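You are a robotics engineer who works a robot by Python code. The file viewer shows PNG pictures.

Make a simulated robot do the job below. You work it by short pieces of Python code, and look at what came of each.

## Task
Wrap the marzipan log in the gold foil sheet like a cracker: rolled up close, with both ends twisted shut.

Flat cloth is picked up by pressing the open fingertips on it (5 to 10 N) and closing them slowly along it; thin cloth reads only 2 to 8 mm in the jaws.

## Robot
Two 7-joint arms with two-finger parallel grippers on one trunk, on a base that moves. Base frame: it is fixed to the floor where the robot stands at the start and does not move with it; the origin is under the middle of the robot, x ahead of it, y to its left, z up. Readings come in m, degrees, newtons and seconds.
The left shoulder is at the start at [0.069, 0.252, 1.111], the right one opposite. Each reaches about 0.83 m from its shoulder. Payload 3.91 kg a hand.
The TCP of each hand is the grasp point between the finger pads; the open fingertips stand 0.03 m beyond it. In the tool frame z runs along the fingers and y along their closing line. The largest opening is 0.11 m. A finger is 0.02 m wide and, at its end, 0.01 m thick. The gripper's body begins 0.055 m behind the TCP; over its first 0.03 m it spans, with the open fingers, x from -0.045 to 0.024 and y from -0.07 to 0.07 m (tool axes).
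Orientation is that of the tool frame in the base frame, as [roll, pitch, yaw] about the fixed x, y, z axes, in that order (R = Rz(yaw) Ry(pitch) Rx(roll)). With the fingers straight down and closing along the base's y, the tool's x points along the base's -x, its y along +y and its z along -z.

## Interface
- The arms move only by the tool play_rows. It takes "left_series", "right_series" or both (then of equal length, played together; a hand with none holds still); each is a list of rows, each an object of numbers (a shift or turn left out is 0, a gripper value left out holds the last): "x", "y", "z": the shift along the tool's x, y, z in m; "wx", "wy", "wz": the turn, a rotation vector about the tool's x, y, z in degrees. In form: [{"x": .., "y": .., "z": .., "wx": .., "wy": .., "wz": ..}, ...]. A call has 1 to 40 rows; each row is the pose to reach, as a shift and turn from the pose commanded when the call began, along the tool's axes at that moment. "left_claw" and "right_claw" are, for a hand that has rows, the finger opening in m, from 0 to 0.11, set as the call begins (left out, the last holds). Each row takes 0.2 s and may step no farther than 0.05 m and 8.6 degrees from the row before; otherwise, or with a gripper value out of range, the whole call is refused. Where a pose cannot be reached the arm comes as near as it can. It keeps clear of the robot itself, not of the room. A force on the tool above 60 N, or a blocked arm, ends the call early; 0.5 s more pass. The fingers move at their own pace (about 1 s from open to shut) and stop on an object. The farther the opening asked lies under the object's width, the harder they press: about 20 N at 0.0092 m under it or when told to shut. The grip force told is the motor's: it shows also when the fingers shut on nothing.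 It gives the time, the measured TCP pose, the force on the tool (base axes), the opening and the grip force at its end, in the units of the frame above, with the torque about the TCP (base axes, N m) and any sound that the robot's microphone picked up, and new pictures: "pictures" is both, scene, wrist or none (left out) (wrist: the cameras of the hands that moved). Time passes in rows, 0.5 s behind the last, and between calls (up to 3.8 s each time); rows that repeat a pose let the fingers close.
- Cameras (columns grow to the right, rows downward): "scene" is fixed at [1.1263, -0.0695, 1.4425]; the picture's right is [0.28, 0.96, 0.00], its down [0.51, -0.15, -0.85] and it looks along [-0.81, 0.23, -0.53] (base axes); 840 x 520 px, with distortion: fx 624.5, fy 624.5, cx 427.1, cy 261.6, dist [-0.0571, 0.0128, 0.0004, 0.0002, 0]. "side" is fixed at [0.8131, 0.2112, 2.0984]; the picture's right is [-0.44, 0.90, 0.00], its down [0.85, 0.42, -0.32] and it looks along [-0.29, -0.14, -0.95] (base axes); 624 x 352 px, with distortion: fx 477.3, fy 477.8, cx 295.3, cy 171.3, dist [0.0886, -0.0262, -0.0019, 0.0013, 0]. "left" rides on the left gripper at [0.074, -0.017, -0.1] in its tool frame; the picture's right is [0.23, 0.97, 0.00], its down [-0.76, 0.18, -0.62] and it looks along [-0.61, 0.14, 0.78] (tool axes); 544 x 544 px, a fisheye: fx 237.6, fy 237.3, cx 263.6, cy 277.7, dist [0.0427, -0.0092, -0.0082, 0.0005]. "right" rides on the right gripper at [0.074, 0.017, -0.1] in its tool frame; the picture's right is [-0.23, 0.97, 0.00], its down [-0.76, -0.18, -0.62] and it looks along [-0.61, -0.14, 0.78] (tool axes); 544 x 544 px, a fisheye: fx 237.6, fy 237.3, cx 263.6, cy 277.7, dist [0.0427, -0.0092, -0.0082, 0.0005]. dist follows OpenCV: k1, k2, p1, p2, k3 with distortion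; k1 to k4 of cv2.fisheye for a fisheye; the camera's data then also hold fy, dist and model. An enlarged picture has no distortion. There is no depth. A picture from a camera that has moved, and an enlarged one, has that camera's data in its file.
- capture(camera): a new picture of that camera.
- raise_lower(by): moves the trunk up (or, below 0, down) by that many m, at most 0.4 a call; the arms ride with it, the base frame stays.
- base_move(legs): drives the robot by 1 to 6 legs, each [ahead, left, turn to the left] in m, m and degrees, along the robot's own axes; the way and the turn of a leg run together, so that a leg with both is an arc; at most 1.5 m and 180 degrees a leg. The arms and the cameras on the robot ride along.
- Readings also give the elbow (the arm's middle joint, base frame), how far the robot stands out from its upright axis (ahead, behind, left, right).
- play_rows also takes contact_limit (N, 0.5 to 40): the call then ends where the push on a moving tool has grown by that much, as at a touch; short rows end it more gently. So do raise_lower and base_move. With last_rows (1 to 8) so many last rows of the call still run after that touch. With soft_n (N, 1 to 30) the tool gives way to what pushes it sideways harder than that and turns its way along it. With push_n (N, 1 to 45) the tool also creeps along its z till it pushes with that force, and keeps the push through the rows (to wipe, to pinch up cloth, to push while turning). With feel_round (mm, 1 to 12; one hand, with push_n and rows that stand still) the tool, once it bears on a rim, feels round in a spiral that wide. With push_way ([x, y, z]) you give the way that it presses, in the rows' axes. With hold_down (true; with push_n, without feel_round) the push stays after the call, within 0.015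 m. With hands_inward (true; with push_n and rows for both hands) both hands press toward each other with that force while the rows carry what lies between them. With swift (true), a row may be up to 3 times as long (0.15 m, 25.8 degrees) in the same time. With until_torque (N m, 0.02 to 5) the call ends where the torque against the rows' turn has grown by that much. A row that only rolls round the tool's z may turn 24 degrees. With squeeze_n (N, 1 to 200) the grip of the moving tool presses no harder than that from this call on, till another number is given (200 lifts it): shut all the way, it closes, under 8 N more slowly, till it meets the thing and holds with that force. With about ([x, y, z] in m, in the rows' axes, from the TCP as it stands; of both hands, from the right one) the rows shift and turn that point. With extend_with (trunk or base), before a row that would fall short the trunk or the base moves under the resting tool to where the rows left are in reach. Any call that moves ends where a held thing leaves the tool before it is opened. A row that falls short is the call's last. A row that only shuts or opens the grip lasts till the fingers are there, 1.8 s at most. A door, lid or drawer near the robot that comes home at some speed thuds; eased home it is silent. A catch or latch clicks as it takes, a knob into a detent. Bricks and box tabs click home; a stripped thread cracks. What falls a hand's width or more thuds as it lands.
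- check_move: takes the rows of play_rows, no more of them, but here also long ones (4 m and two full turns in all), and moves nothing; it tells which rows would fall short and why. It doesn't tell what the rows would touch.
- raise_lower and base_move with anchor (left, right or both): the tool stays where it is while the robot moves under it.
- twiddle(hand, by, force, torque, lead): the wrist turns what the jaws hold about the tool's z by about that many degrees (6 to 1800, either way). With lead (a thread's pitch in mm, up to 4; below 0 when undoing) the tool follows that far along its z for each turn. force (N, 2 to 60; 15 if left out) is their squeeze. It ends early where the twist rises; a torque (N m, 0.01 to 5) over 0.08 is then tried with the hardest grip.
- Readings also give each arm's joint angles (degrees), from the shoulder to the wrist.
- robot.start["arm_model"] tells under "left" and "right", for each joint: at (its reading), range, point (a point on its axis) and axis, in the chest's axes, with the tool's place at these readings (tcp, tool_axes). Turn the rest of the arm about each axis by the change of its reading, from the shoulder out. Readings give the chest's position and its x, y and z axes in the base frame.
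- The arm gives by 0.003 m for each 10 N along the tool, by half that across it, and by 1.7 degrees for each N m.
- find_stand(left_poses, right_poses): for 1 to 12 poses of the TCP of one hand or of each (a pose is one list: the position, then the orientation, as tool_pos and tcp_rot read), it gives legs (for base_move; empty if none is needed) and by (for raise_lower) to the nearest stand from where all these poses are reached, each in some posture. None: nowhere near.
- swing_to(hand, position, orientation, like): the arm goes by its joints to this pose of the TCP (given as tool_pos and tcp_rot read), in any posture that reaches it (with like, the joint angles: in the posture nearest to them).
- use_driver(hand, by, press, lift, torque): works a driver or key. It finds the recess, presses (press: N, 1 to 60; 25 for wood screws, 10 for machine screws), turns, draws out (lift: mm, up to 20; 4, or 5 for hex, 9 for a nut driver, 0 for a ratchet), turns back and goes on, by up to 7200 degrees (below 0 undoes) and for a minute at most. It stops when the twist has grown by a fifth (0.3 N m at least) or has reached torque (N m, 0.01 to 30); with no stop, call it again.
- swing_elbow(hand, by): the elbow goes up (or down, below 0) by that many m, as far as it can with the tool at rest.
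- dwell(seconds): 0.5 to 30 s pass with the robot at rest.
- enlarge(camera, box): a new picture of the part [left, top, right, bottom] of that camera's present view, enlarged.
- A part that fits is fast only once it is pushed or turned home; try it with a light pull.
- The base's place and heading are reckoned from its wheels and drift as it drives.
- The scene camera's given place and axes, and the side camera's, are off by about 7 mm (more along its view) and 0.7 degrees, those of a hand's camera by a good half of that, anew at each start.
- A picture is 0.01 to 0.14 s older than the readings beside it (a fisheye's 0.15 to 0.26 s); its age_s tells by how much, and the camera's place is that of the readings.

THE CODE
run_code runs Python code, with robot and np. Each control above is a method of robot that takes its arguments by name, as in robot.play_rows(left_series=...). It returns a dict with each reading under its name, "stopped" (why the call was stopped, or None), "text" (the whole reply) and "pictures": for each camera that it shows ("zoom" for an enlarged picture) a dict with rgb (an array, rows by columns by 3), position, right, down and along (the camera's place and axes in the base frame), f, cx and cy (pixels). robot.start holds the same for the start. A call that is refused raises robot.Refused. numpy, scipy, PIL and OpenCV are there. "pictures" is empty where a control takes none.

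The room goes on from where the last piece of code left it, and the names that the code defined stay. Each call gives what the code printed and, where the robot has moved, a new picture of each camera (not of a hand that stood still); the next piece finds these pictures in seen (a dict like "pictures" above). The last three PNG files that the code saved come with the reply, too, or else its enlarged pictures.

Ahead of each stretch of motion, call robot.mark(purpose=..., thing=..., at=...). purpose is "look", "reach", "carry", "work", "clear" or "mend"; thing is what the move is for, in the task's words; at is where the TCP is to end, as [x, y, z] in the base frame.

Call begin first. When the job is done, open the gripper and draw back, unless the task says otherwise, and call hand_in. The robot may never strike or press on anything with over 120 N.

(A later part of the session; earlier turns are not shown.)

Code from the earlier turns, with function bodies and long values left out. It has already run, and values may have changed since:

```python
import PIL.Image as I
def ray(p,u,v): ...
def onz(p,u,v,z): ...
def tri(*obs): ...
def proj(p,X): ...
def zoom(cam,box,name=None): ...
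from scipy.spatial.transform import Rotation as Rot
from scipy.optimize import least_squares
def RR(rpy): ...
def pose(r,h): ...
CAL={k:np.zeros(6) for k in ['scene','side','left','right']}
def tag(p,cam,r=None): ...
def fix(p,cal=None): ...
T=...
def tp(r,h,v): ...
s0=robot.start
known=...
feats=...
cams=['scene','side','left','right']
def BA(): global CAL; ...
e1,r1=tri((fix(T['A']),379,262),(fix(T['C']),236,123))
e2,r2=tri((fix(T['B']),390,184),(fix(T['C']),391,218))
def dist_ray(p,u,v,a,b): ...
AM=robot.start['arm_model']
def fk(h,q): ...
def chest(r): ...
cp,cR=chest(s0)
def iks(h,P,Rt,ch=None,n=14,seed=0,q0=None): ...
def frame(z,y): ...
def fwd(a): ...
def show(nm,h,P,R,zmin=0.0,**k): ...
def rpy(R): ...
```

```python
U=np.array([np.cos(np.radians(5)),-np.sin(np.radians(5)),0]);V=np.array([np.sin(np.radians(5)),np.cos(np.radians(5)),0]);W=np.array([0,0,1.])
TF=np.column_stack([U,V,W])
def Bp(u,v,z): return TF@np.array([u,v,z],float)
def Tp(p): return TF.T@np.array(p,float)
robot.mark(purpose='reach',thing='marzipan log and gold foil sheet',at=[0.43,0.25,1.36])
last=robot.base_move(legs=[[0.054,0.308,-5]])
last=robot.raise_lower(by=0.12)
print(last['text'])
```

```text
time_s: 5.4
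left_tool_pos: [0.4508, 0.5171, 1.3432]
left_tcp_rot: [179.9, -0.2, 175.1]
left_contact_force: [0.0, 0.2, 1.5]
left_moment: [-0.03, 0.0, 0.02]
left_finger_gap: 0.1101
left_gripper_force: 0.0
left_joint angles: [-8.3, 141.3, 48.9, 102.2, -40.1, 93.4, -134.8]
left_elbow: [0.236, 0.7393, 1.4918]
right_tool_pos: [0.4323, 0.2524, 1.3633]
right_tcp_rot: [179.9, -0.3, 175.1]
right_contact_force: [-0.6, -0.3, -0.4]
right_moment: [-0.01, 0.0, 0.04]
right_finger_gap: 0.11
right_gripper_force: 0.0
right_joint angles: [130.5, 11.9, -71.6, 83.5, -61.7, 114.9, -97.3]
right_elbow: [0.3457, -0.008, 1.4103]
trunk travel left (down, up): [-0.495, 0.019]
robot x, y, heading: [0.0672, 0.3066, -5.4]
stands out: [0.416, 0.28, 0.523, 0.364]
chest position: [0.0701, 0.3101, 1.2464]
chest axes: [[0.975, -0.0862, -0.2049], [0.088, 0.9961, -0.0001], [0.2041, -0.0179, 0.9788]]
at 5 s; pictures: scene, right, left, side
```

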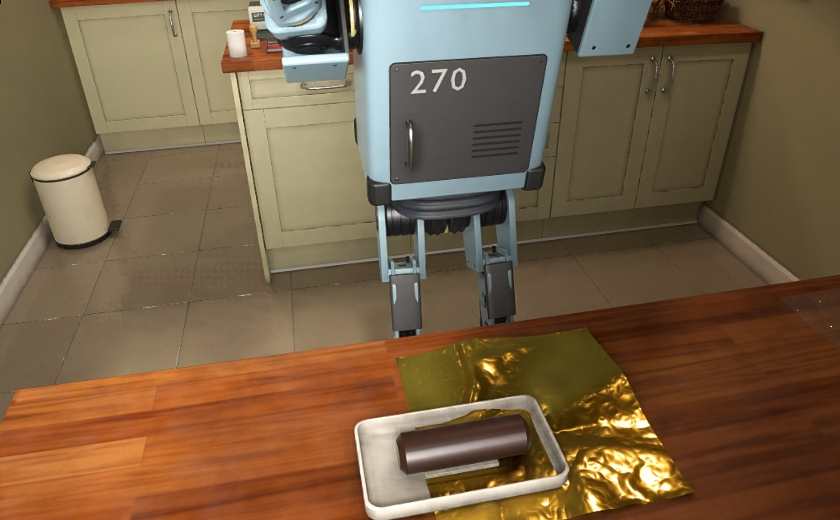

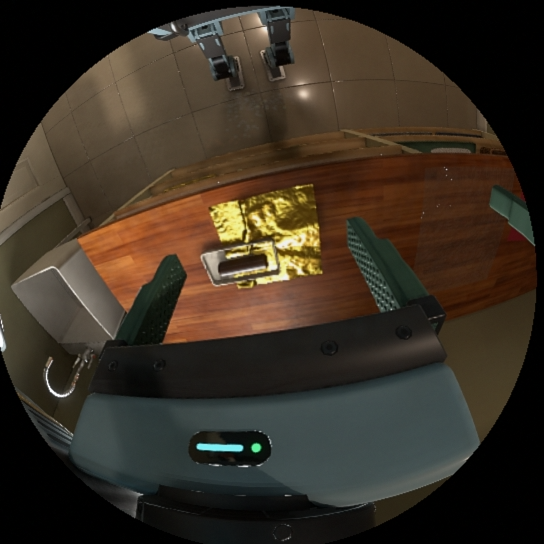

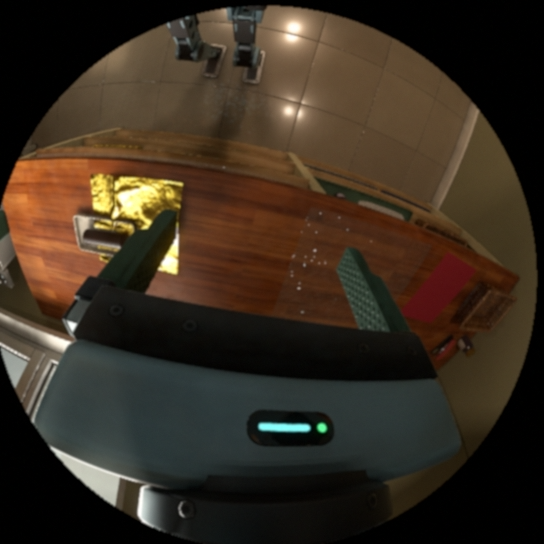

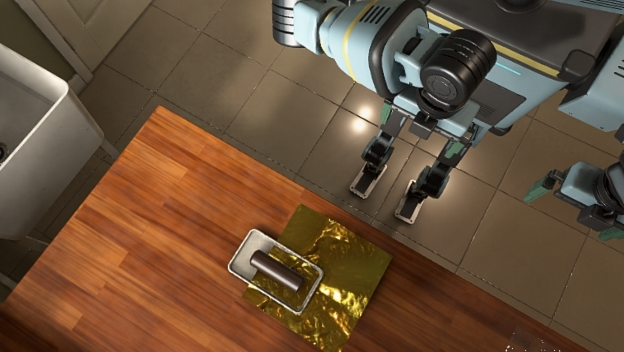

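```python
from scipy.spatial.transform import Slerp
from PIL import ImageDraw
def zz(cam,box,name=None):
    return tag(zoom(cam,box,name),cam)
def mark_img(p,pts,name,lines=[]):
    im=I.fromarray(p['rgb']).copy();d=ImageDraw.Draw(im);q=fix(p)
    for X in pts:
        u,v=proj(q,X);d.line([u-5,v,u+5,v],fill=(0,255,255));d.line([u,v-5,u,v+5],fill=(0,255,255))
    for L in lines:
        d.line([tuple(proj(q,X)) for X in L],fill=(255,0,255))
    im.save(name+'.png')
FC=[[0.5202,0.0706,0.902],[0.5421,0.3325,0.9067],[0.7905,0.0463,0.9085],[0.8142,0.3058,0.903]]
r1=zz('right',[190,170,335,305]);mark_img(r1,FC,'a')
l1=zz('left',[60,160,200,290]);mark_img(l1,FC,'b')
print([proj(fix(r1),X) for X in FC],[proj(fix(l1),X) for X in FC])
l2=zz('left',[400,230,520,370],'c')
CMD={h:pose(last,h) for h in('left','right')}
def rows_for(h,poses):
    p0,R0=CMD[h];out=[]
    for p,R in poses:
        d=R0.T@(np.array(p)-p0);w=np.degrees(Rot.from_matrix(R0.T@R).as_rotvec())
        out.append(dict(x=float(d[0]),y=float(d[1]),z=float(d[2]),wx=float(w[0]),wy=float(w[1]),wz=float(w[2])))
    return out
def interp(h,way,step=.04,ang=7.5,start=None):
    p0,R0=start or CMD[h];out=[]
    for w in way:
        p1,R1=np.array(w[0],float),w[1];st=w[2] if len(w)>2 else step
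        a=np.degrees(np.linalg.norm(Rot.from_matrix(R0.T@R1).as_rotvec()))
        n=max(1,int(np.ceil(max(np.linalg.norm(p1-p0)/st,a/ang)-1e-6)))
        sl=Slerp([0,1],Rot.from_matrix([R0,R1]))
        for i in range(1,n+1): out.append((p0+(p1-p0)*i/n,sl(i/n).as_matrix()))
        p0,R0=p1,R1
    return out
def brief(r):
    print('t',r['time_s'],'stopped',r['stopped'])
    for h in('left','right'):
        p,R=pose(r,h)
        print(h,'uvz',Tp(p),'z',np.round(TF.T@R[:,2],2),'y',np.round(TF.T@R[:,1],2),'F',np.round(TF.T@r[h+'_contact_force'],1),'M',np.round(TF.T@r[h+'_moment'],2),'gap',r[h+'_finger_gap'],r[h+'_gripper_force'],'q',r[h+'_joint angles'])
    known_keys=set(robot.start.keys())
    for ln in r['text'].split('\n'):
        if ln.split(':')[0] not in known_keys: print('  >',ln)
def play(L=None,R=None,**k):
    global last
    n=max(len(L or []),len(R or []));a={}
    for h,P in(('left',L),('right',R)):
        if P:
            P=P+[P[-1]]*(n-len(P));a[h+'_series']=rows_for(h,P)
    r=robot.play_rows(**a,**k);last=r
    for h,P in(('left',L),('right',R)):
        if P:
            if r['stopped'] or any(x in k for x in('push_n','soft_n')) or np.linalg.norm(pose(r,h)[0]-P[-1][0])>.006: CMD[h]=pose(r,h)
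            else: CMD[h]=P[-1]
    brief(r);return r
def check(L=None,R=None):
    n=max(len(L or []),len(R or []));a={}
    for h,P in(('left',L),('right',R)):
        if P:
            P=P+[P[-1]]*(n-len(P));a[h+'_series']=rows_for(h,P)
    r=robot.check_move(**a);print(r['text']);return r
def TFr(z,y): return TF@frame(z,y)
LOG=np.array([0.7,0.0993,0.9243]);print(Tp(LOG))
ch=chest(last)
for a in(70,75,80):
  for sy in(1,-1):
    R=TFr(fwd(a),[sy,0,0]);P=LOG-.022*R[:,2]
    show(f'R pick {a} {sy}','right',P,R,ch=ch,n=6)
```

```text
[array([ 67.7588, 173.9721]), array([442.0423,  86.1172]), array([180.9492, 461.9333]), array([470.551 , 406.6945])] [array([167.1935, 129.2336]), array([481.8018, 205.5675]), array([243.9133, 395.8983]), array([480.5084, 436.8521])]
[0.6887 0.1599 0.9243]
R pick 70 1
    [  92.   21.  -95.   64. -110.   65.  -41.] elbow [ 0.38 -0.06  1.19] margin 44
    [ 76.  18. -63.  64.  47. -79. 130.] elbow [ 0.36 -0.04  1.11] margin 36
    [ 103.   18. -117.   64.  -93.   53.  -38.] elbow [ 0.38 -0.05  1.24] margin 30
    [ 59. -19.  13.  64. 158.  89. -93.] elbow [0.33 0.14 1.05] margin 4
R pick 70 -1
    [ 84.  20. -79.  64.  59. -72. -45.] elbow [ 0.37 -0.06  1.15] margin 43
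    [  82.   20.  -74.   64. -124.   74.  134.] elbow [ 0.36 -0.05  1.14] margin 38
    [ 70.  14. -50.  64.  37. -84. -56.] elbow [ 0.35 -0.03  1.09] margin 31
    [ 60. -19.  14.  64. 157.  89.  87.] elbow [0.33 0.14 1.05] margin 4
R pick 75 1
    [  93.   18.  -94.   57. -104.   68.  -47.] elbow [ 0.38 -0.04  1.19] margin 41
    [ 82.  17. -72.  57.  59. -78. 129.] elbow [ 0.37 -0.04  1.14] margin 37
    [ 64. -20.  18.  57. 153.  91. -94.] elbow [0.34 0.14 1.07] margin 3
R pick 75 -1
    [ 87.  18. -82.  57.  66. -74. -49.] elbow [ 0.38 -0.04  1.16] margin 41
    [  86.   18.  -80.   57. -115.   74.  130.] elbow [ 0.38 -0.04  1.16] margin 41
    [ 74.  12. -51.  57.  41. -86. -58.] elbow [ 0.36 -0.02  1.1 ] margin 29
    [ 65. -20.  19.  57. 152.  90.  86.] elbow [0.34 0.14 1.07] margin 3
R pick 80 1
    [ 93.  14. -94.  49. -99.  72. -53.] elbow [ 0.39 -0.02  1.19] margin 37
    [ 87.  14. -78.  49.  68. -78. 125.] elbow [ 0.38 -0.02  1.16] margin 37
    [ 80.  11. -61.  49.  53. -85. 121.] elbow [ 0.38 -0.01  1.13] margin 30
    [ 70. -21.  27.  49. 147.  91. -95.] elbow [0.36 0.14 1.1 ] margin 2
R pick 80 -1
    [  89.   14.  -85.   49. -107.   75.  126.] elbow [ 0.38 -0.02  1.17] margin 37
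    [ 88.  14. -81.  49.  70. -77. -55.] elbow [ 0.38 -0.02  1.17] margin 37
    [ 77.   9. -51.  49.  44. -88. -62.] elbow [0.37 0.   1.12] margin 27
    [ 70. -21.  28.  49. 146.  91.  85.] elbow [0.36 0.14 1.1 ] margin 2
at 5 s; pictures: a.png, b.png, c.png
```

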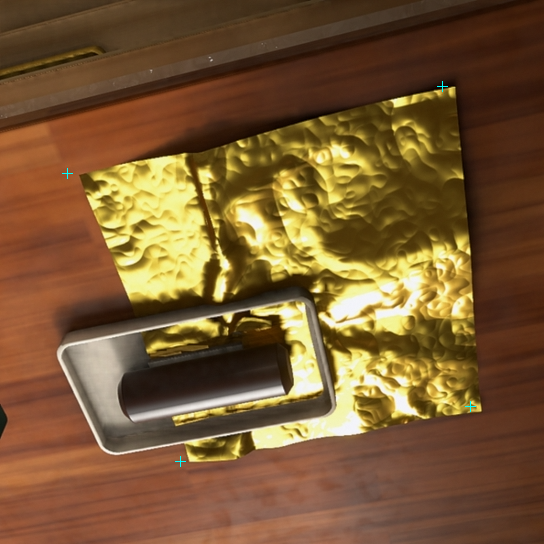

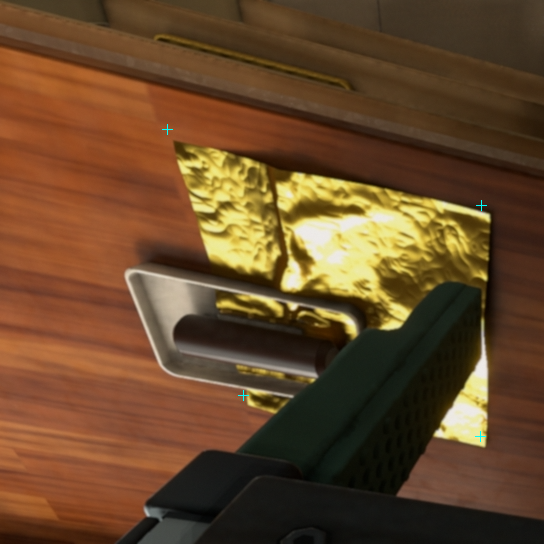

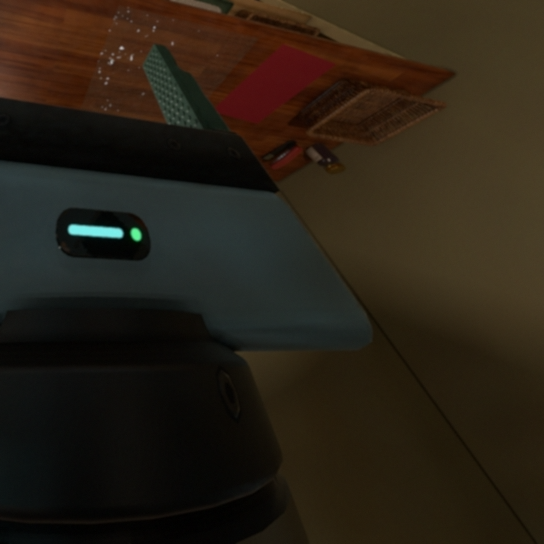

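```python
Rg=TFr(fwd(76),[1,0,0])
LOGe=LOG+np.array([0.004,0.009,0])
pre=LOGe-(.022+.075)*Rg[:,2]
way=interp('right',[(pre,Rg)],step=.035,ang=7)
print(len(way));c=check(R=way)
robot.mark(purpose='reach',thing='marzipan log',at=list(map(float,LOGe-.022*Rg[:,2])))
r=play(R=way,right_claw=.066)
```

```text
13
every row is in reach
t 8.5 stopped None
left uvz [0.4014 0.5544 1.3448] z [ 0. -0. -1.] y [-0.  1. -0.] F [-0.2  0.4  0.3] M [ 0.   -0.01  0.  ] gap 0.1101 0.0 q [-8.4, 141.3, 48.9, 102.3, -40.2, 93.2, -134.8]
right uvz [0.6664 0.1674 1.0214] z [ 0.25  0.   -0.97] y [ 0.97 -0.01  0.25] F [-0.2 -0.2  0. ] M [-0.   -0.06  0.03] gap 0.0663 0.1 q [106.2, 19.5, -106.3, 65.5, -90.4, 68.3, -42.4]
  > right joints allow a turn about the tool's z of: [210.0, -130.0]
at 8 s; pictures: scene, right, side
```

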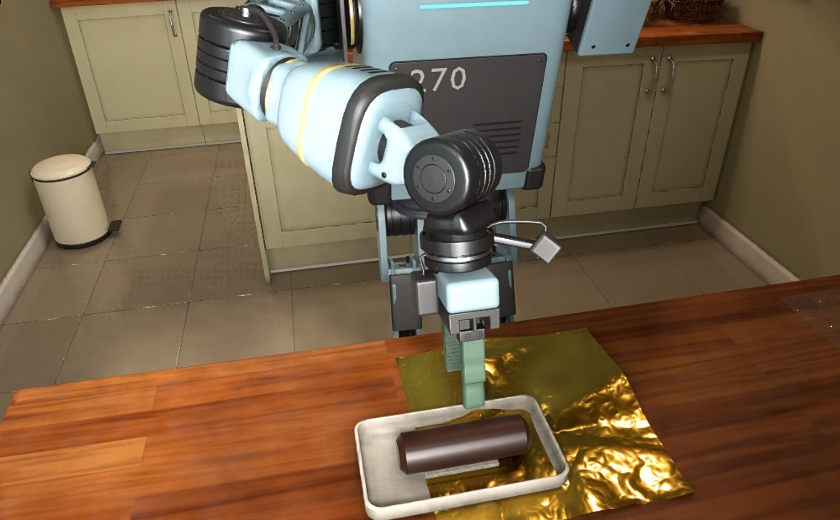

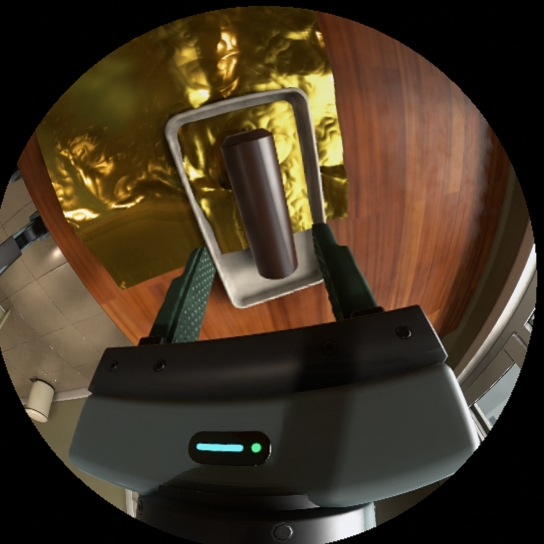

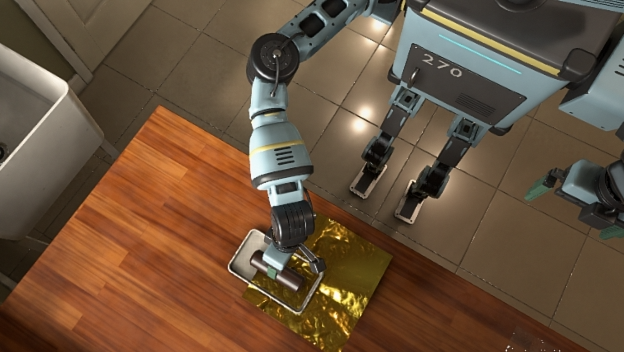

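```python
s1=last
r2=zz('right',[150,70,360,320],'a')
sc2=zz('scene',[410,320,540,420],'b')
r3=zz('right',[20,0,360,320],'c')
g=s1['right_finger_gap']/2
for v in([.01,g+.01,.03],[-.01,g+.01,.03],[.01,g,.03],[.01,-g,.03],[-.01,-g,.03]): print(v,proj(fix(sc2),tp(s1,'right',v)),proj(fix(r2),tp(s1,'right',v)))
```

```text
[0.01, 0.04315, 0.03] [501.0029 436.8007] [396.3844 384.2475]
[-0.01, 0.04315, 0.03] [395.5246 453.5368] [399.0701 428.5949]
[0.01, 0.03315, 0.03] [485.5711 409.9301] [369.6358 389.721 ]
[0.01, -0.03315, 0.03] [394.3277 251.0531] [205.2055 423.3682]
[-0.01, -0.03315, 0.03] [299.7844 265.0396] [222.2668 461.7539]
at 8 s; pictures: a.png, b.png, c.png
```

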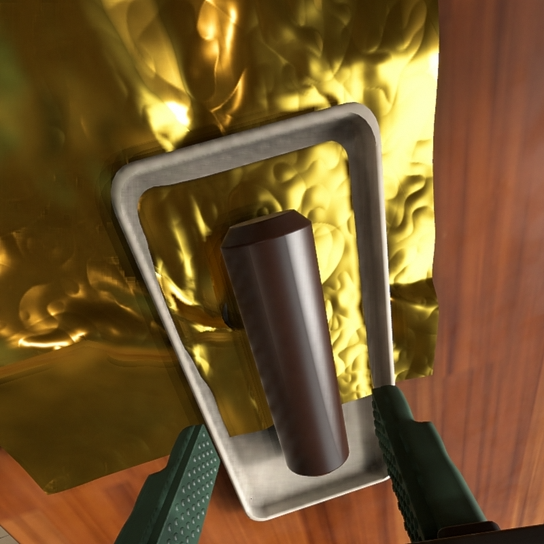

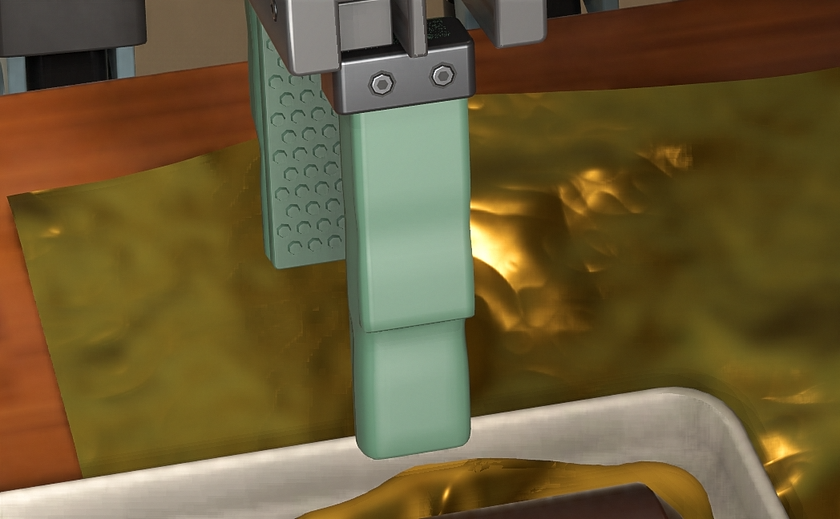

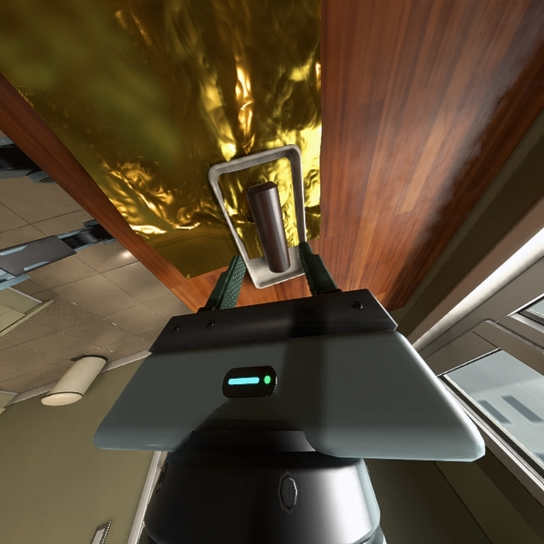

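```python
DR=np.zeros(3)   # old frame -> present reading frame
def Dm(d):
    R=Rot.from_rotvec([0,0,d[2]]).as_matrix();c=np.array([.07,.3,0]);return R,c-R@c+np.array([d[0],d[1],0])
for k in('r','r2','l'): T[k]['old']=True
def fix(p,cal=None,d=None):
    c=(cal or CAL)[p['cam']]; Rt=p['Rt']
    dR=Rot.from_rotvec(Rt@c[3:]).as_matrix(); q=dict(p)
    q['position']=np.array(p['position'])+Rt@c[:3]
    if p['cam'] in('scene','side') or p.get('old'):
        R,t=Dm(DR if d is None else d);q['position']=R@q['position']+t;dR=R@dR
    for k in('right','down','along'): q[k]=dR@np.array(p[k])
    return q
known_old=list(known)
known_new=[(sc2,273,269,tp(s1,'right',[-.01,-g,.03])),(sc2,417,452,tp(s1,'right',[0,g+.0095,.03])),(r2,372,388,tp(s1,'right',[.01,g,.03])),(r2,204,425,tp(s1,'right',[.01,-g,.03])),(r2,220,463,tp(s1,'right',[-.01,-g,.03]))]
feats['fnr']+=[(r2,48,494),(r1,80,175),(l1,174,141),(sc2,8,196)]
feats['fnl']+=[(r1,456,86),(l1,491,213)]
feats['ffr']+=[(r2,433,376),(r1,190,462),(l1,248,404)]
feats['ffl']=[(T['za'],782,437),(r1,481,412),(l1,486,447)]
feats['fin']+=[(r2,229,438)]
for k in('t1','t2','t3','t4'): feats.pop(k)
def BA():
    global CAL,DR,FP
    names=list(feats)
    x0=np.concatenate([np.concatenate([CAL[c] for c in cams]),DR]+[tri(*[(fix(p),u,v) for p,u,v in feats[n]])[0] for n in names])
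    def res(x):
        cal={c:x[6*i:6*i+6] for i,c in enumerate(cams)};o=[];d=x[24:27]
        for c in cams:
            s=1 if c in('scene','side') else .55
            o+=list(cal[c][:3]/(.007*s))+list(cal[c][3:]/np.radians(.7*s))
        o+=list(d/np.array([.01,.01,.01]))
        def e(p,u,v,X,sig):
            q=fix(p,cal,d);dd=np.linalg.norm(X-q['position'])
            return list((proj(q,X)-[u,v])/p['f']*dd/sig)
        R,t=Dm(d)
        for p,u,v,X in known_old: o+=e(p,u,v,R@X+t,.0015 if p['cam'] in('scene','side') else .0006)
        for p,u,v,X in known_new: o+=e(p,u,v,X,.0008 if p['cam'] in('scene','side') else .0006)
        for i,n in enumerate(names):
            for p,u,v in feats[n]: o+=e(p,u,v,x[27+3*i:30+3*i],.0012)
        return np.array(o)
    s=least_squares(res,x0,loss='soft_l1')
    CAL={c:s.x[6*i:6*i+6] for i,c in enumerate(cams)};DR=s.x[24:27]
    for c in cams: print(c,CAL[c][:3],np.degrees(CAL[c][3:]))
    print('drift',DR[:2],np.degrees(DR[2]));FP={}
    for i,n in enumerate(names): FP[n]=s.x[27+3*i:30+3*i];print(n,'uvz',Tp(FP[n]),tri(*[(fix(p),u,v) for p,u,v in feats[n]])[1])
    print('cost',s.cost,np.round(s.fun[27:27+2*len(known_old+known_new)],1))
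BA()
e1,_=tri((fix(T['A']),379,262),(fix(T['C']),236,123))
e2,_=tri((fix(T['B']),390,184),(fix(T['C']),391,218))
print(Tp(e1),Tp(e2))
print([dist_ray(r2,u,v,e1,e2) for u,v in[(222,250),(312,228),(285,455),(348,447)]])
print('edge',[Tp(onz(fix(T['za']),u,v,.9)) for u,v in[(0,122),(839,8)]])
def cyl(a,b,r,n=24):
    ax=(b-a)/np.linalg.norm(b-a);x=np.cross(ax,W);x/=np.linalg.norm(x);y=np.cross(x,ax)
    return [[c+r*(np.cos(t)*x+np.sin(t)*y) for t in np.linspace(0,2*np.pi,n)] for c in(a,b)]
mark_img(r2,[],'a',cyl(e1,e2,.021));mark_img(T['A'],[],'b',cyl(e1,e2,.021))
```

```text
scene [-0.0073  0.0003 -0.0005] [-0.4041 -0.4037 -1.2065]
side [-0.0042 -0.0044 -0.0084] [-0.4035 -0.0531 -0.3322]
left [-0.0052  0.0015  0.0013] [-0.0885  0.3421  0.0685]
right [0.0038 0.0027 0.0025] [ 0.322  -0.471  -0.0643]
drift [0.0028 0.008 ] -0.16293031522459978
fnr uvz [0.5151 0.122  0.9007] [0.0009, 0.0009, 0.0007, 0.0024, 0.0004, 0.0009, 0.0007]
fnl uvz [0.5138 0.3862 0.9032] [0.002, 0.0014, 0.0008, 0.0006, 0.0001, 0.0011]
ffr uvz [0.7865 0.1203 0.9068] [0.0007, 0.0004, 0.0005, 0.0011, 0.0007, 0.0005]
tc uvz [ 0.473  -0.3496  0.9004] [0.0005, 0.0004, 0.0005]
fin uvz [0.6413 0.1229 0.9052] [0.0007, 0.0009, 0.0006]
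ffl uvz [0.7896 0.3828 0.905 ] [0.0004, 0.0005, 0.0008]
cost 22.288778394265286 [ 0.7 -0.5 -0.6 -0.5  1.3 -0.2 -0.3  0.  -0.5 -0.5 -0.4 -0.6 -0.4  0.3
 -0.1 -0.5  1.1  0.6  0.1 -0.3  0.   0.8  0.8  0.3 -0.6 -0.5  0.4  0.8
 -0.5 -0.4 -0.6 -0.2  0.  -0.3 -1.5  1.4  0.6 -1.1  1.4 -0.8]
[0.6919 0.101  0.9266] [0.692  0.2308 0.9252]
[np.float64(-0.019513419722911676), np.float64(0.02239165058145324), np.float64(-0.01992272007765067), np.float64(0.02103766057666674)]
edge [array([0.4729, 0.04  , 0.9   ]), array([0.4795, 0.6253, 0.9   ])]
at 8 s; pictures: a.png, b.png
```

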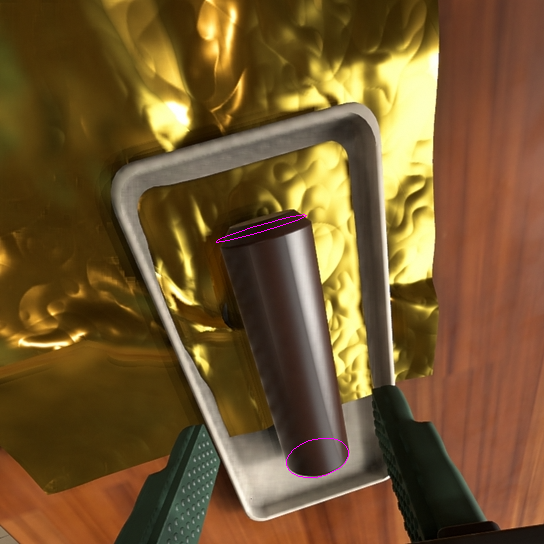

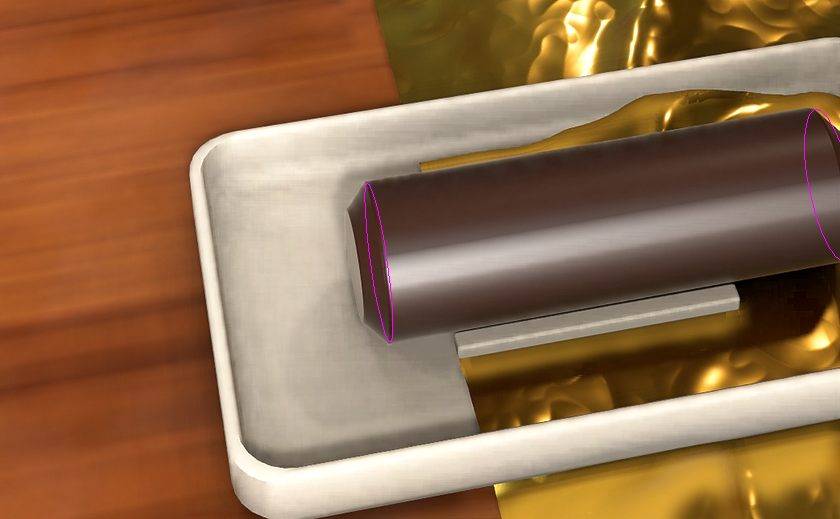

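```python
LC=Bp(.6928,.165,.9255)
Rg=TFr(fwd(80),[1,0,0]);G=LC-.021*Rg[:,2]
r=play(R=interp('right',[(G-.035*Rg[:,2],Rg,.02),(G,Rg,.012)]),right_claw=.058,pictures='none')
r=play(R=[(G,Rg)]*2,right_claw=0.0,squeeze_n=15,pictures='none')
```

```text
t 10.1 stopped None
left uvz [0.4014 0.5546 1.3446] z [ 0. -0. -1.] y [-0.  1. -0.] F [ 0.6 -0.3 -0.1] M [ 0.01 -0.02  0.  ] gap 0.1101 0.0 q [-8.4, 141.3, 48.9, 102.3, -40.2, 93.2, -134.8]
right uvz [0.6894 0.1646 0.9488] z [ 0.18 -0.   -0.98] y [ 0.98 -0.    0.18] F [-0.4 -0.1 -0.1] M [-0.06  0.    0.03] gap 0.0581 0.1 q [97.0, 11.1, -105.4, 44.8, -87.5, 67.1, -54.8]
  > right joints allow a turn about the tool's z of: [220.0, -110.0]
t 11.5 stopped None
left uvz [0.4012 0.5545 1.3446] z [ 0. -0. -1.] y [-0.  1. -0.] F [0.9 0.1 0.1] M [-0.02  0.04 -0.01] gap 0.1101 0.2 q [-8.4, 141.3, 48.9, 102.3, -40.2, 93.2, -134.8]
right uvz [0.6888 0.1631 0.9496] z [ 0.18 -0.   -0.98] y [ 0.98 -0.    0.18] F [-0.5  1.  -0.5] M [-0.02 -0.02  0.02] gap 0.0414 13.1 q [97.1, 11.3, -105.4, 45.1, -87.6, 67.1, -54.7]
  > left_mean force: [-0.14, 0.13, 0.35]
  > right_mean force: [-0.3, 0.03, 0.06]
  > right joints allow a turn about the tool's z of: [220.0, -110.0]
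at 12 s; pictures: scene, right, side
```

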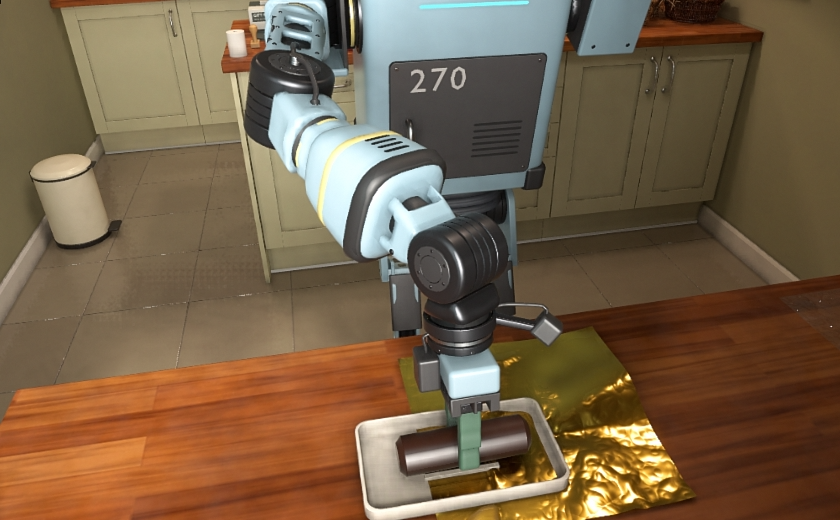

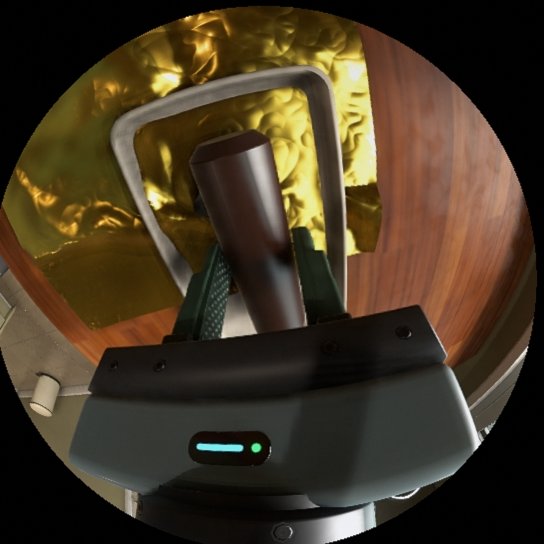

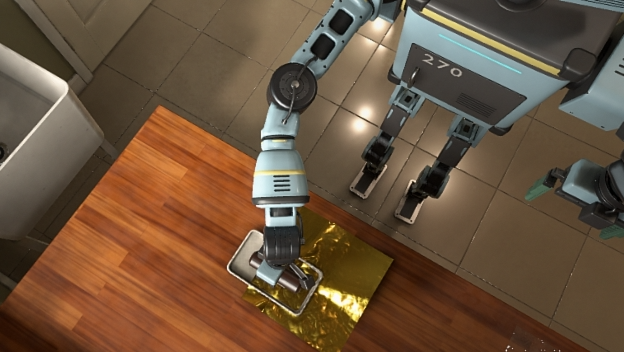

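```python
robot.mark(purpose='carry',thing='marzipan log',at=list(map(float,Bp(.60,.15,1.03))))
Rw=TFr(fwd(88),[1,0,0])
r=play(R=interp('right',[(G+[0,0,.02],Rg,.01),(Bp(.67,.16,1.01),Rg,.025),(Bp(.58,.14,1.04),Rw,.03)]),pictures='none')
sc3=zz('scene',[330,300,720,520],'a');sd3=zz('side',[210,180,410,352],'b')
```

```text
t 14.3 stopped None
left uvz [0.4018 0.5545 1.3443] z [ 0. -0. -1.] y [-0.  1. -0.] F [-0.5 -0.5 -0.3] M [-0.01 -0.05  0.01] gap 0.1101 0.0 q [-8.2, 141.2, 49.0, 102.3, -40.2, 93.4, -134.7]
right uvz [0.5797 0.1391 1.0409] z [ 0.04  0.   -1.  ] y [ 1.   -0.    0.04] F [ 0.   0.  -2.3] M [ 0.02  0.01 -0.01] gap 0.0408 12.5 q [110.4, 30.3, -105.7, 83.7, -83.0, 78.2, -37.9]
  > right joints allow a turn about the tool's z of: [210.0, -130.0]
at 14 s; pictures: scene, right, side, a.png, b.png
```

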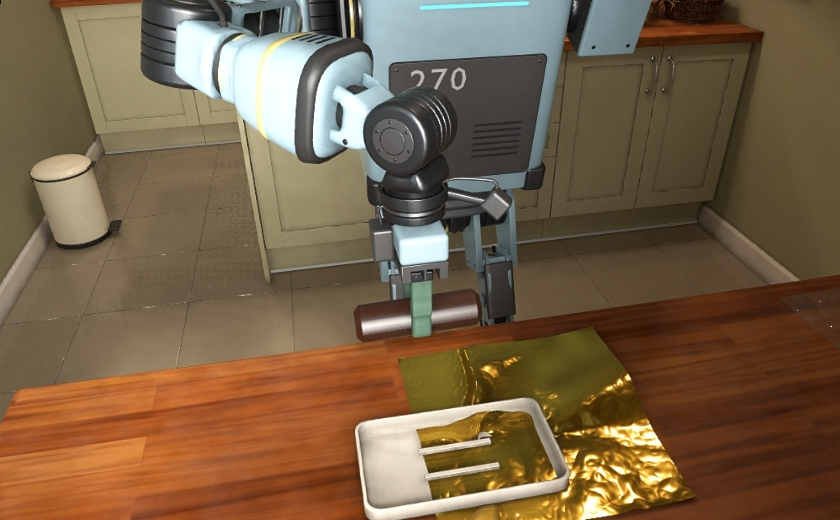

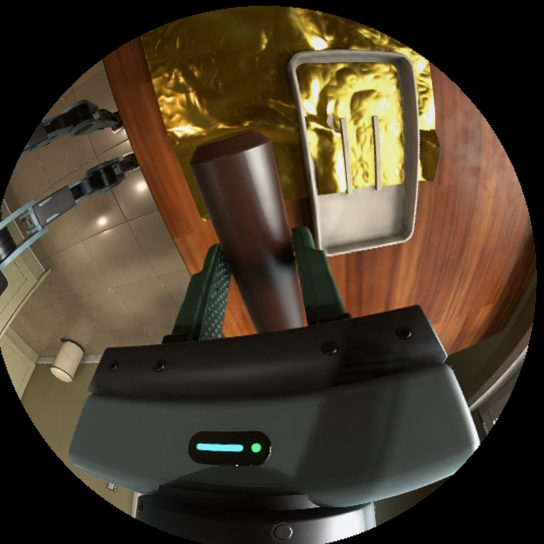

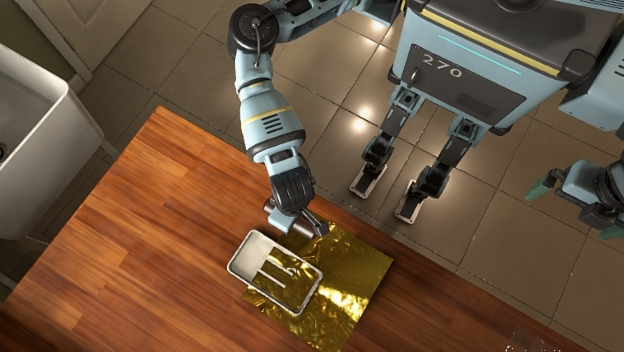

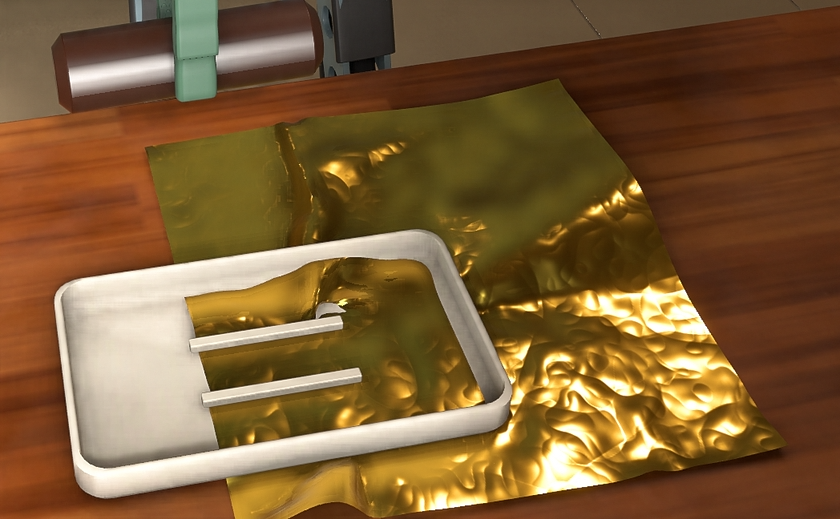

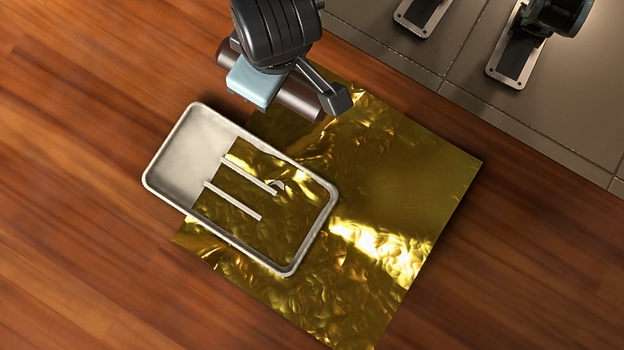

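```python
A3=zz('scene',[400,385,580,520],'a');r4=zz('right',[280,30,450,260],'b');A4=zz('scene',[430,325,570,415],'c')
```

```text
at 14 s; pictures: a.png, b.png, c.png
```

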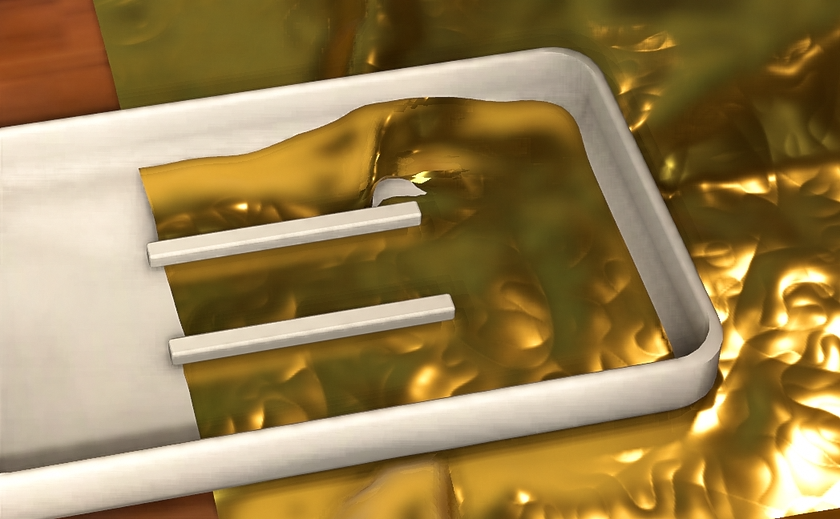

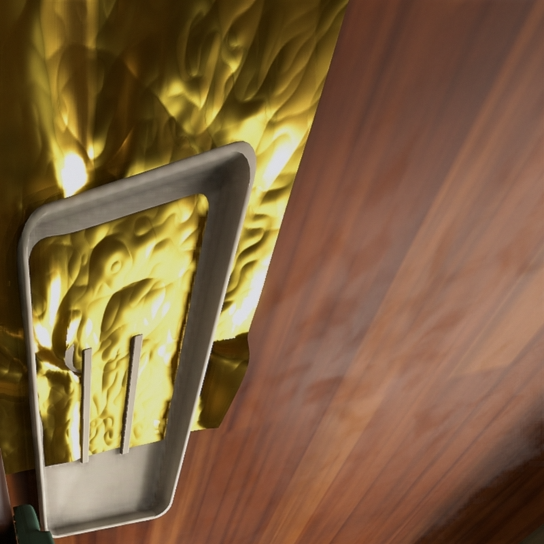

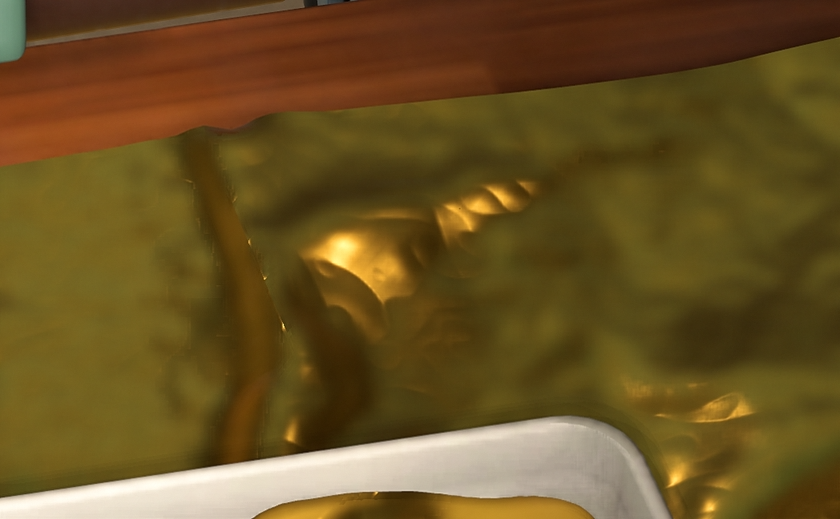

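```python
ch=chest(last)
Rs=TFr(fwd(72),[0,-1,0])
Ppre=Bp(.575,.42,1.08)
show('pre','left',Ppre,Rs,ch=ch,n=10)
show('press','left',Bp(.61,.335,.935),Rs,ch=ch,n=6)
show('end','left',Bp(.54,.51,.935),Rs,ch=ch,n=6)
show('scoop','left',Bp(.43,.43,.905),TFr(fwd(50),[0,-1,0]),ch=ch,n=6)
show('flat','left',Bp(.52,.43,.96),TFr(fwd(22),[0,-1,0]),ch=ch,n=6)
```

```text
pre
    [ 108.   27.  -96.   95.   79.  -80. -111.] elbow [0.43 0.66 1.28] margin 35
    [ 102.   27.  -88.   95. -106.   86.   68.] elbow [0.43 0.66 1.25] margin 29
    [  93.   26.  -75.   95.   66.  -94. -115.] elbow [0.43 0.65 1.2 ] margin 21
press
    [  89.    9.  -93.   71.   63.  -74. -114.] elbow [0.44 0.55 1.17] margin 32
    [  92.    9.  -97.   71. -114.   71.   68.] elbow [0.44 0.55 1.18] margin 32
    [  75.    7.  -70.   71.   45.  -85. -122.] elbow [0.41 0.55 1.1 ] margin 30
    [ 50. -22. -12.  71. 164.  96.  18.] elbow [0.31 0.41 1.02] margin 0
end
    [  83.   42.  -87.  104.   57.  -76. -115.] elbow [0.38 0.74 1.16] margin 39
    [  81.   42.  -85.  104. -123.   77.   65.] elbow [0.38 0.74 1.15] margin 38
    [  67.   39.  -66.  104.   49.  -87. -123.] elbow [0.36 0.73 1.09] margin 28
    [ 35. -17.   5. 104. 162. 107.  -9.] elbow [0.26 0.45 0.96] margin 2
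scoop
    [ 65.  36. -91. 127.  12. -91. -89.] elbow [0.35 0.71 1.07] margin 17
    [  6.  -2. -26. 127. 160.  85.  19.] elbow [0.1  0.53 0.91] margin 4
    [  85.   32. -113.  127. -161.   86.  109.] elbow [0.4  0.69 1.15] margin 3
flat
    [  38.   28.  -59.  119.  -24.  -75. -113.] elbow [0.27 0.68 0.98] margin 25
    [ 17.   9. -33. 119. 151.  62.  39.] elbow [0.17 0.59 0.92] margin 13
at 14 s; pictures: none, as the robot has not moved
```

```python
robot.mark(purpose='reach',thing='gold foil sheet',at=list(map(float,Bp(.61,.335,.935))))
last=robot.swing_to(hand='left',position=list(map(float,Ppre)),orientation=list(map(float,rpy(Rs))),like=[108,27,-96,95,79,-80,-111]);brief(last)
CMD['left']=(Ppre,Rs)
print(last['chest position'],last['chest axes'])
r=play(L=interp('left',[(Bp(.60,.345,.975),Rs,.035),(Bp(.605,.34,.955),Rs,.02)]),left_claw=.045,pictures='none')
```

```text
t 21.9 stopped None
left uvz [0.5756 0.421  1.0811] z [ 0.31  0.   -0.95] y [ 0. -1.  0.] F [0.1 0.3 0.1] M [ 0.01  0.   -0.02] gap 0.1101 0.0 q [105.8, 27.3, -92.3, 94.4, 77.0, -82.4, -111.5]
right uvz [0.5794 0.1384 1.0392] z [ 0.04 -0.   -1.  ] y [ 1.   -0.    0.04] F [-0.5 -0.1 -3. ] M [0.01 0.   0.01] gap 0.0408 13.1 q [110.5, 30.3, -105.7, 83.8, -83.0, 78.2, -37.9]
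[0.0692, 0.3101, 1.247] [[0.9751, -0.0861, -0.2046], [0.088, 0.9961, 0.0001], [0.2038, -0.0181, 0.9789]]
t 23.6 stopped None
left uvz [0.6063 0.3391 0.9547] z [ 0.31 -0.   -0.95] y [ 0. -1.  0.] F [-0.1 -0.2 -0.2] M [0.02 0.05 0.05] gap 0.0448 0.0 q [94.7, 10.9, -97.8, 74.7, 68.2, -72.1, -110.7]
right uvz [0.5795 0.1383 1.0393] z [ 0.04 -0.   -1.  ] y [ 1.   -0.    0.04] F [ 0.1  0.2 -3.1] M [-0.01 -0.    0.01] gap 0.0408 12.8 q [110.8, 30.4, -105.6, 84.0, -83.0, 78.3, -37.8]
  > left joints allow a turn about the tool's z of: [60.0, -320.0]
at 24 s; pictures: scene, left, side
```

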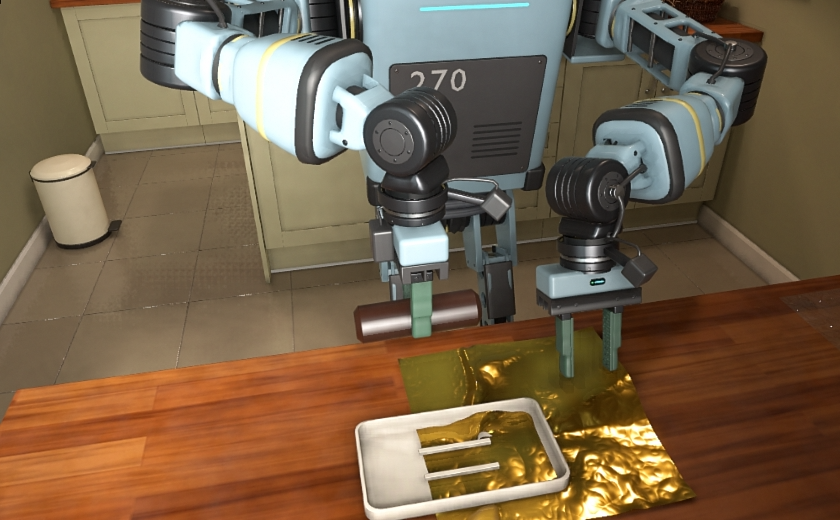

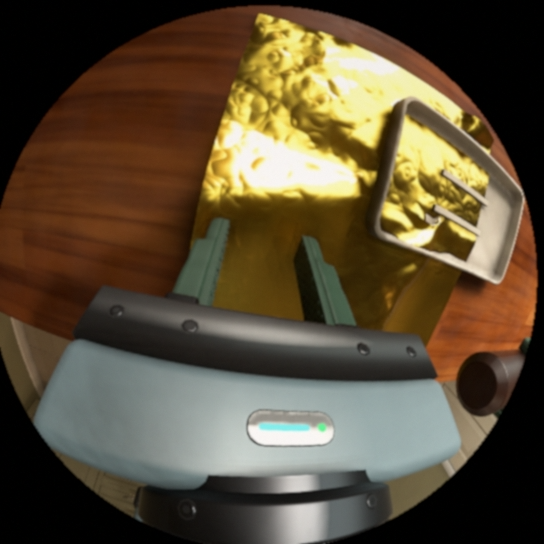

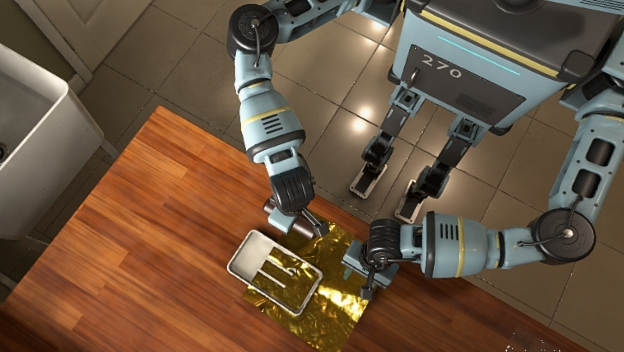

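```python
r=play(L=interp('left',[(Bp(.607,.34,.925),Rs,.003)]),contact_limit=3,pictures='none')
robot.mark(purpose='work',thing='gold foil sheet',at=list(map(float,Bp(.535,.51,.935))))
p0=CMD['left'][0]
down=list(map(float,CMD['left'][1].T@np.array([0,0,-1.])))
r=play(L=interp('left',[(p0+Bp(-.003,.03,0),CMD['left'][1],.005)]),push_n=4,push_way=down,hold_down=True,pictures='none')
A3=zz('scene',[330,300,740,520],'a')
```

```text
t 26.1 stopped stopped in row 10 (left hand): the force on the tool changed by as much as was asked; the commanded pose now lies on the row's line, as far along as the tool got
left uvz [0.6052 0.3411 0.9328] z [ 0.31 -0.   -0.95] y [ 0. -1.  0.] F [-0.2  0.4  0.5] M [0.01 0.01 0.01] gap 0.0448 0.1 q [92.9, 10.0, -99.6, 72.5, 67.4, -69.4, -110.8]
right uvz [0.5793 0.1385 1.0391] z [ 0.04 -0.   -1.  ] y [ 1.   -0.    0.04] F [ 0.1  0.7 -2. ] M [ 0.03 -0.01 -0.02] gap 0.0408 13.1 q [110.4, 30.3, -105.7, 83.8, -83.0, 78.2, -37.9]
  > left joints allow a turn about the tool's z of: [60.0, -320.0]
  > stopped in row 10 (left hand): the force on the tool changed by as much as was asked; the commanded pose now lies on the row's line, as far along as the tool got
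t 27.9 stopped None
left uvz [0.6036 0.3688 0.9323] z [ 0.31 -0.   -0.95] y [ 0. -1.  0.] F [ 0.1 -1.6  4.4] M [-0.01  0.01  0.  ] gap 0.0446 0.2 q [92.9, 15.1, -99.6, 77.4, 66.6, -69.0, -110.9]
right uvz [0.5791 0.1384 1.0394] z [ 0.04 -0.   -1.  ] y [ 1.   -0.    0.04] F [ 0.2  1.4 -2.5] M [-0.01 -0.01  0.01] gap 0.0408 13.2 q [110.5, 30.3, -105.7, 83.8, -83.0, 78.2, -37.9]
  > left_still pressing with: 4
  > left joints allow a turn about the tool's z of: [60.0, -330.0]
at 28 s; pictures: scene, left, side, a.png
```

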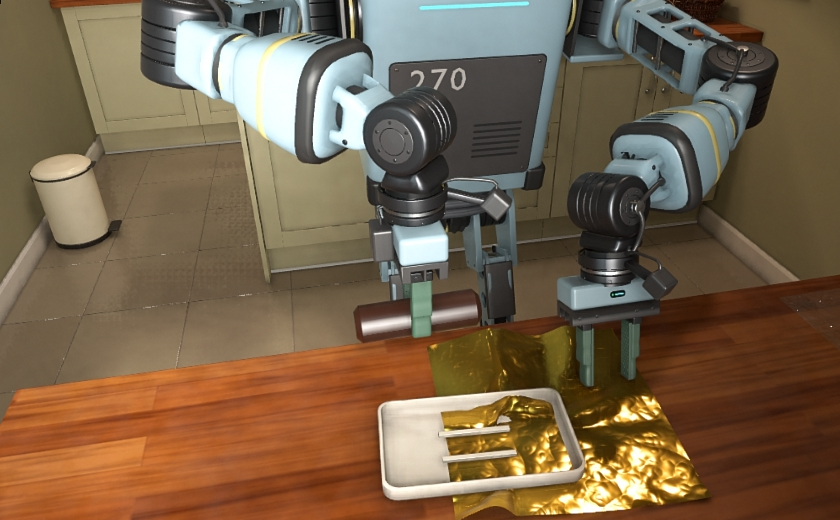

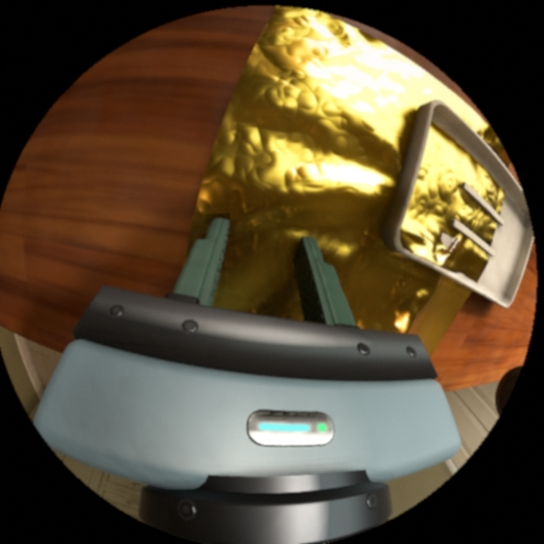

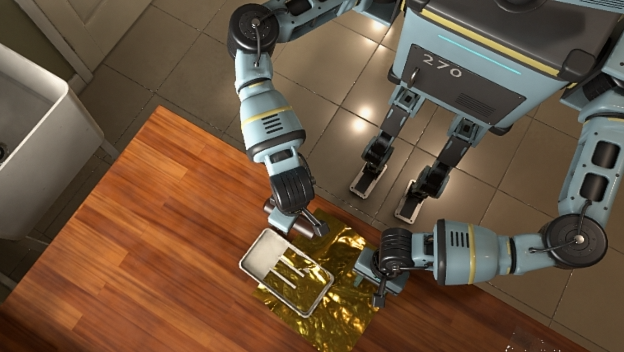

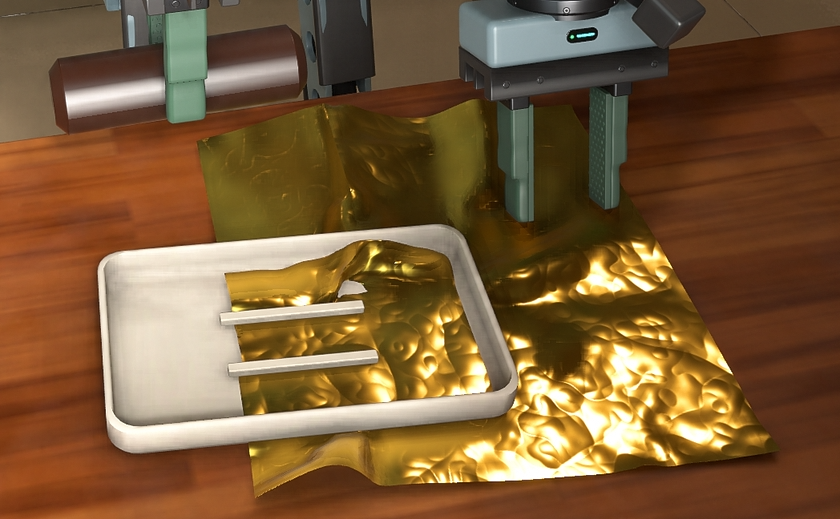

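```python
A5=zz('scene',[440,380,580,480],'a');r5=zz('right',[270,20,420,220],'b');l5=zz('left',[380,90,540,310],'c')
```

```text
at 28 s; pictures: a.png, b.png, c.png
```

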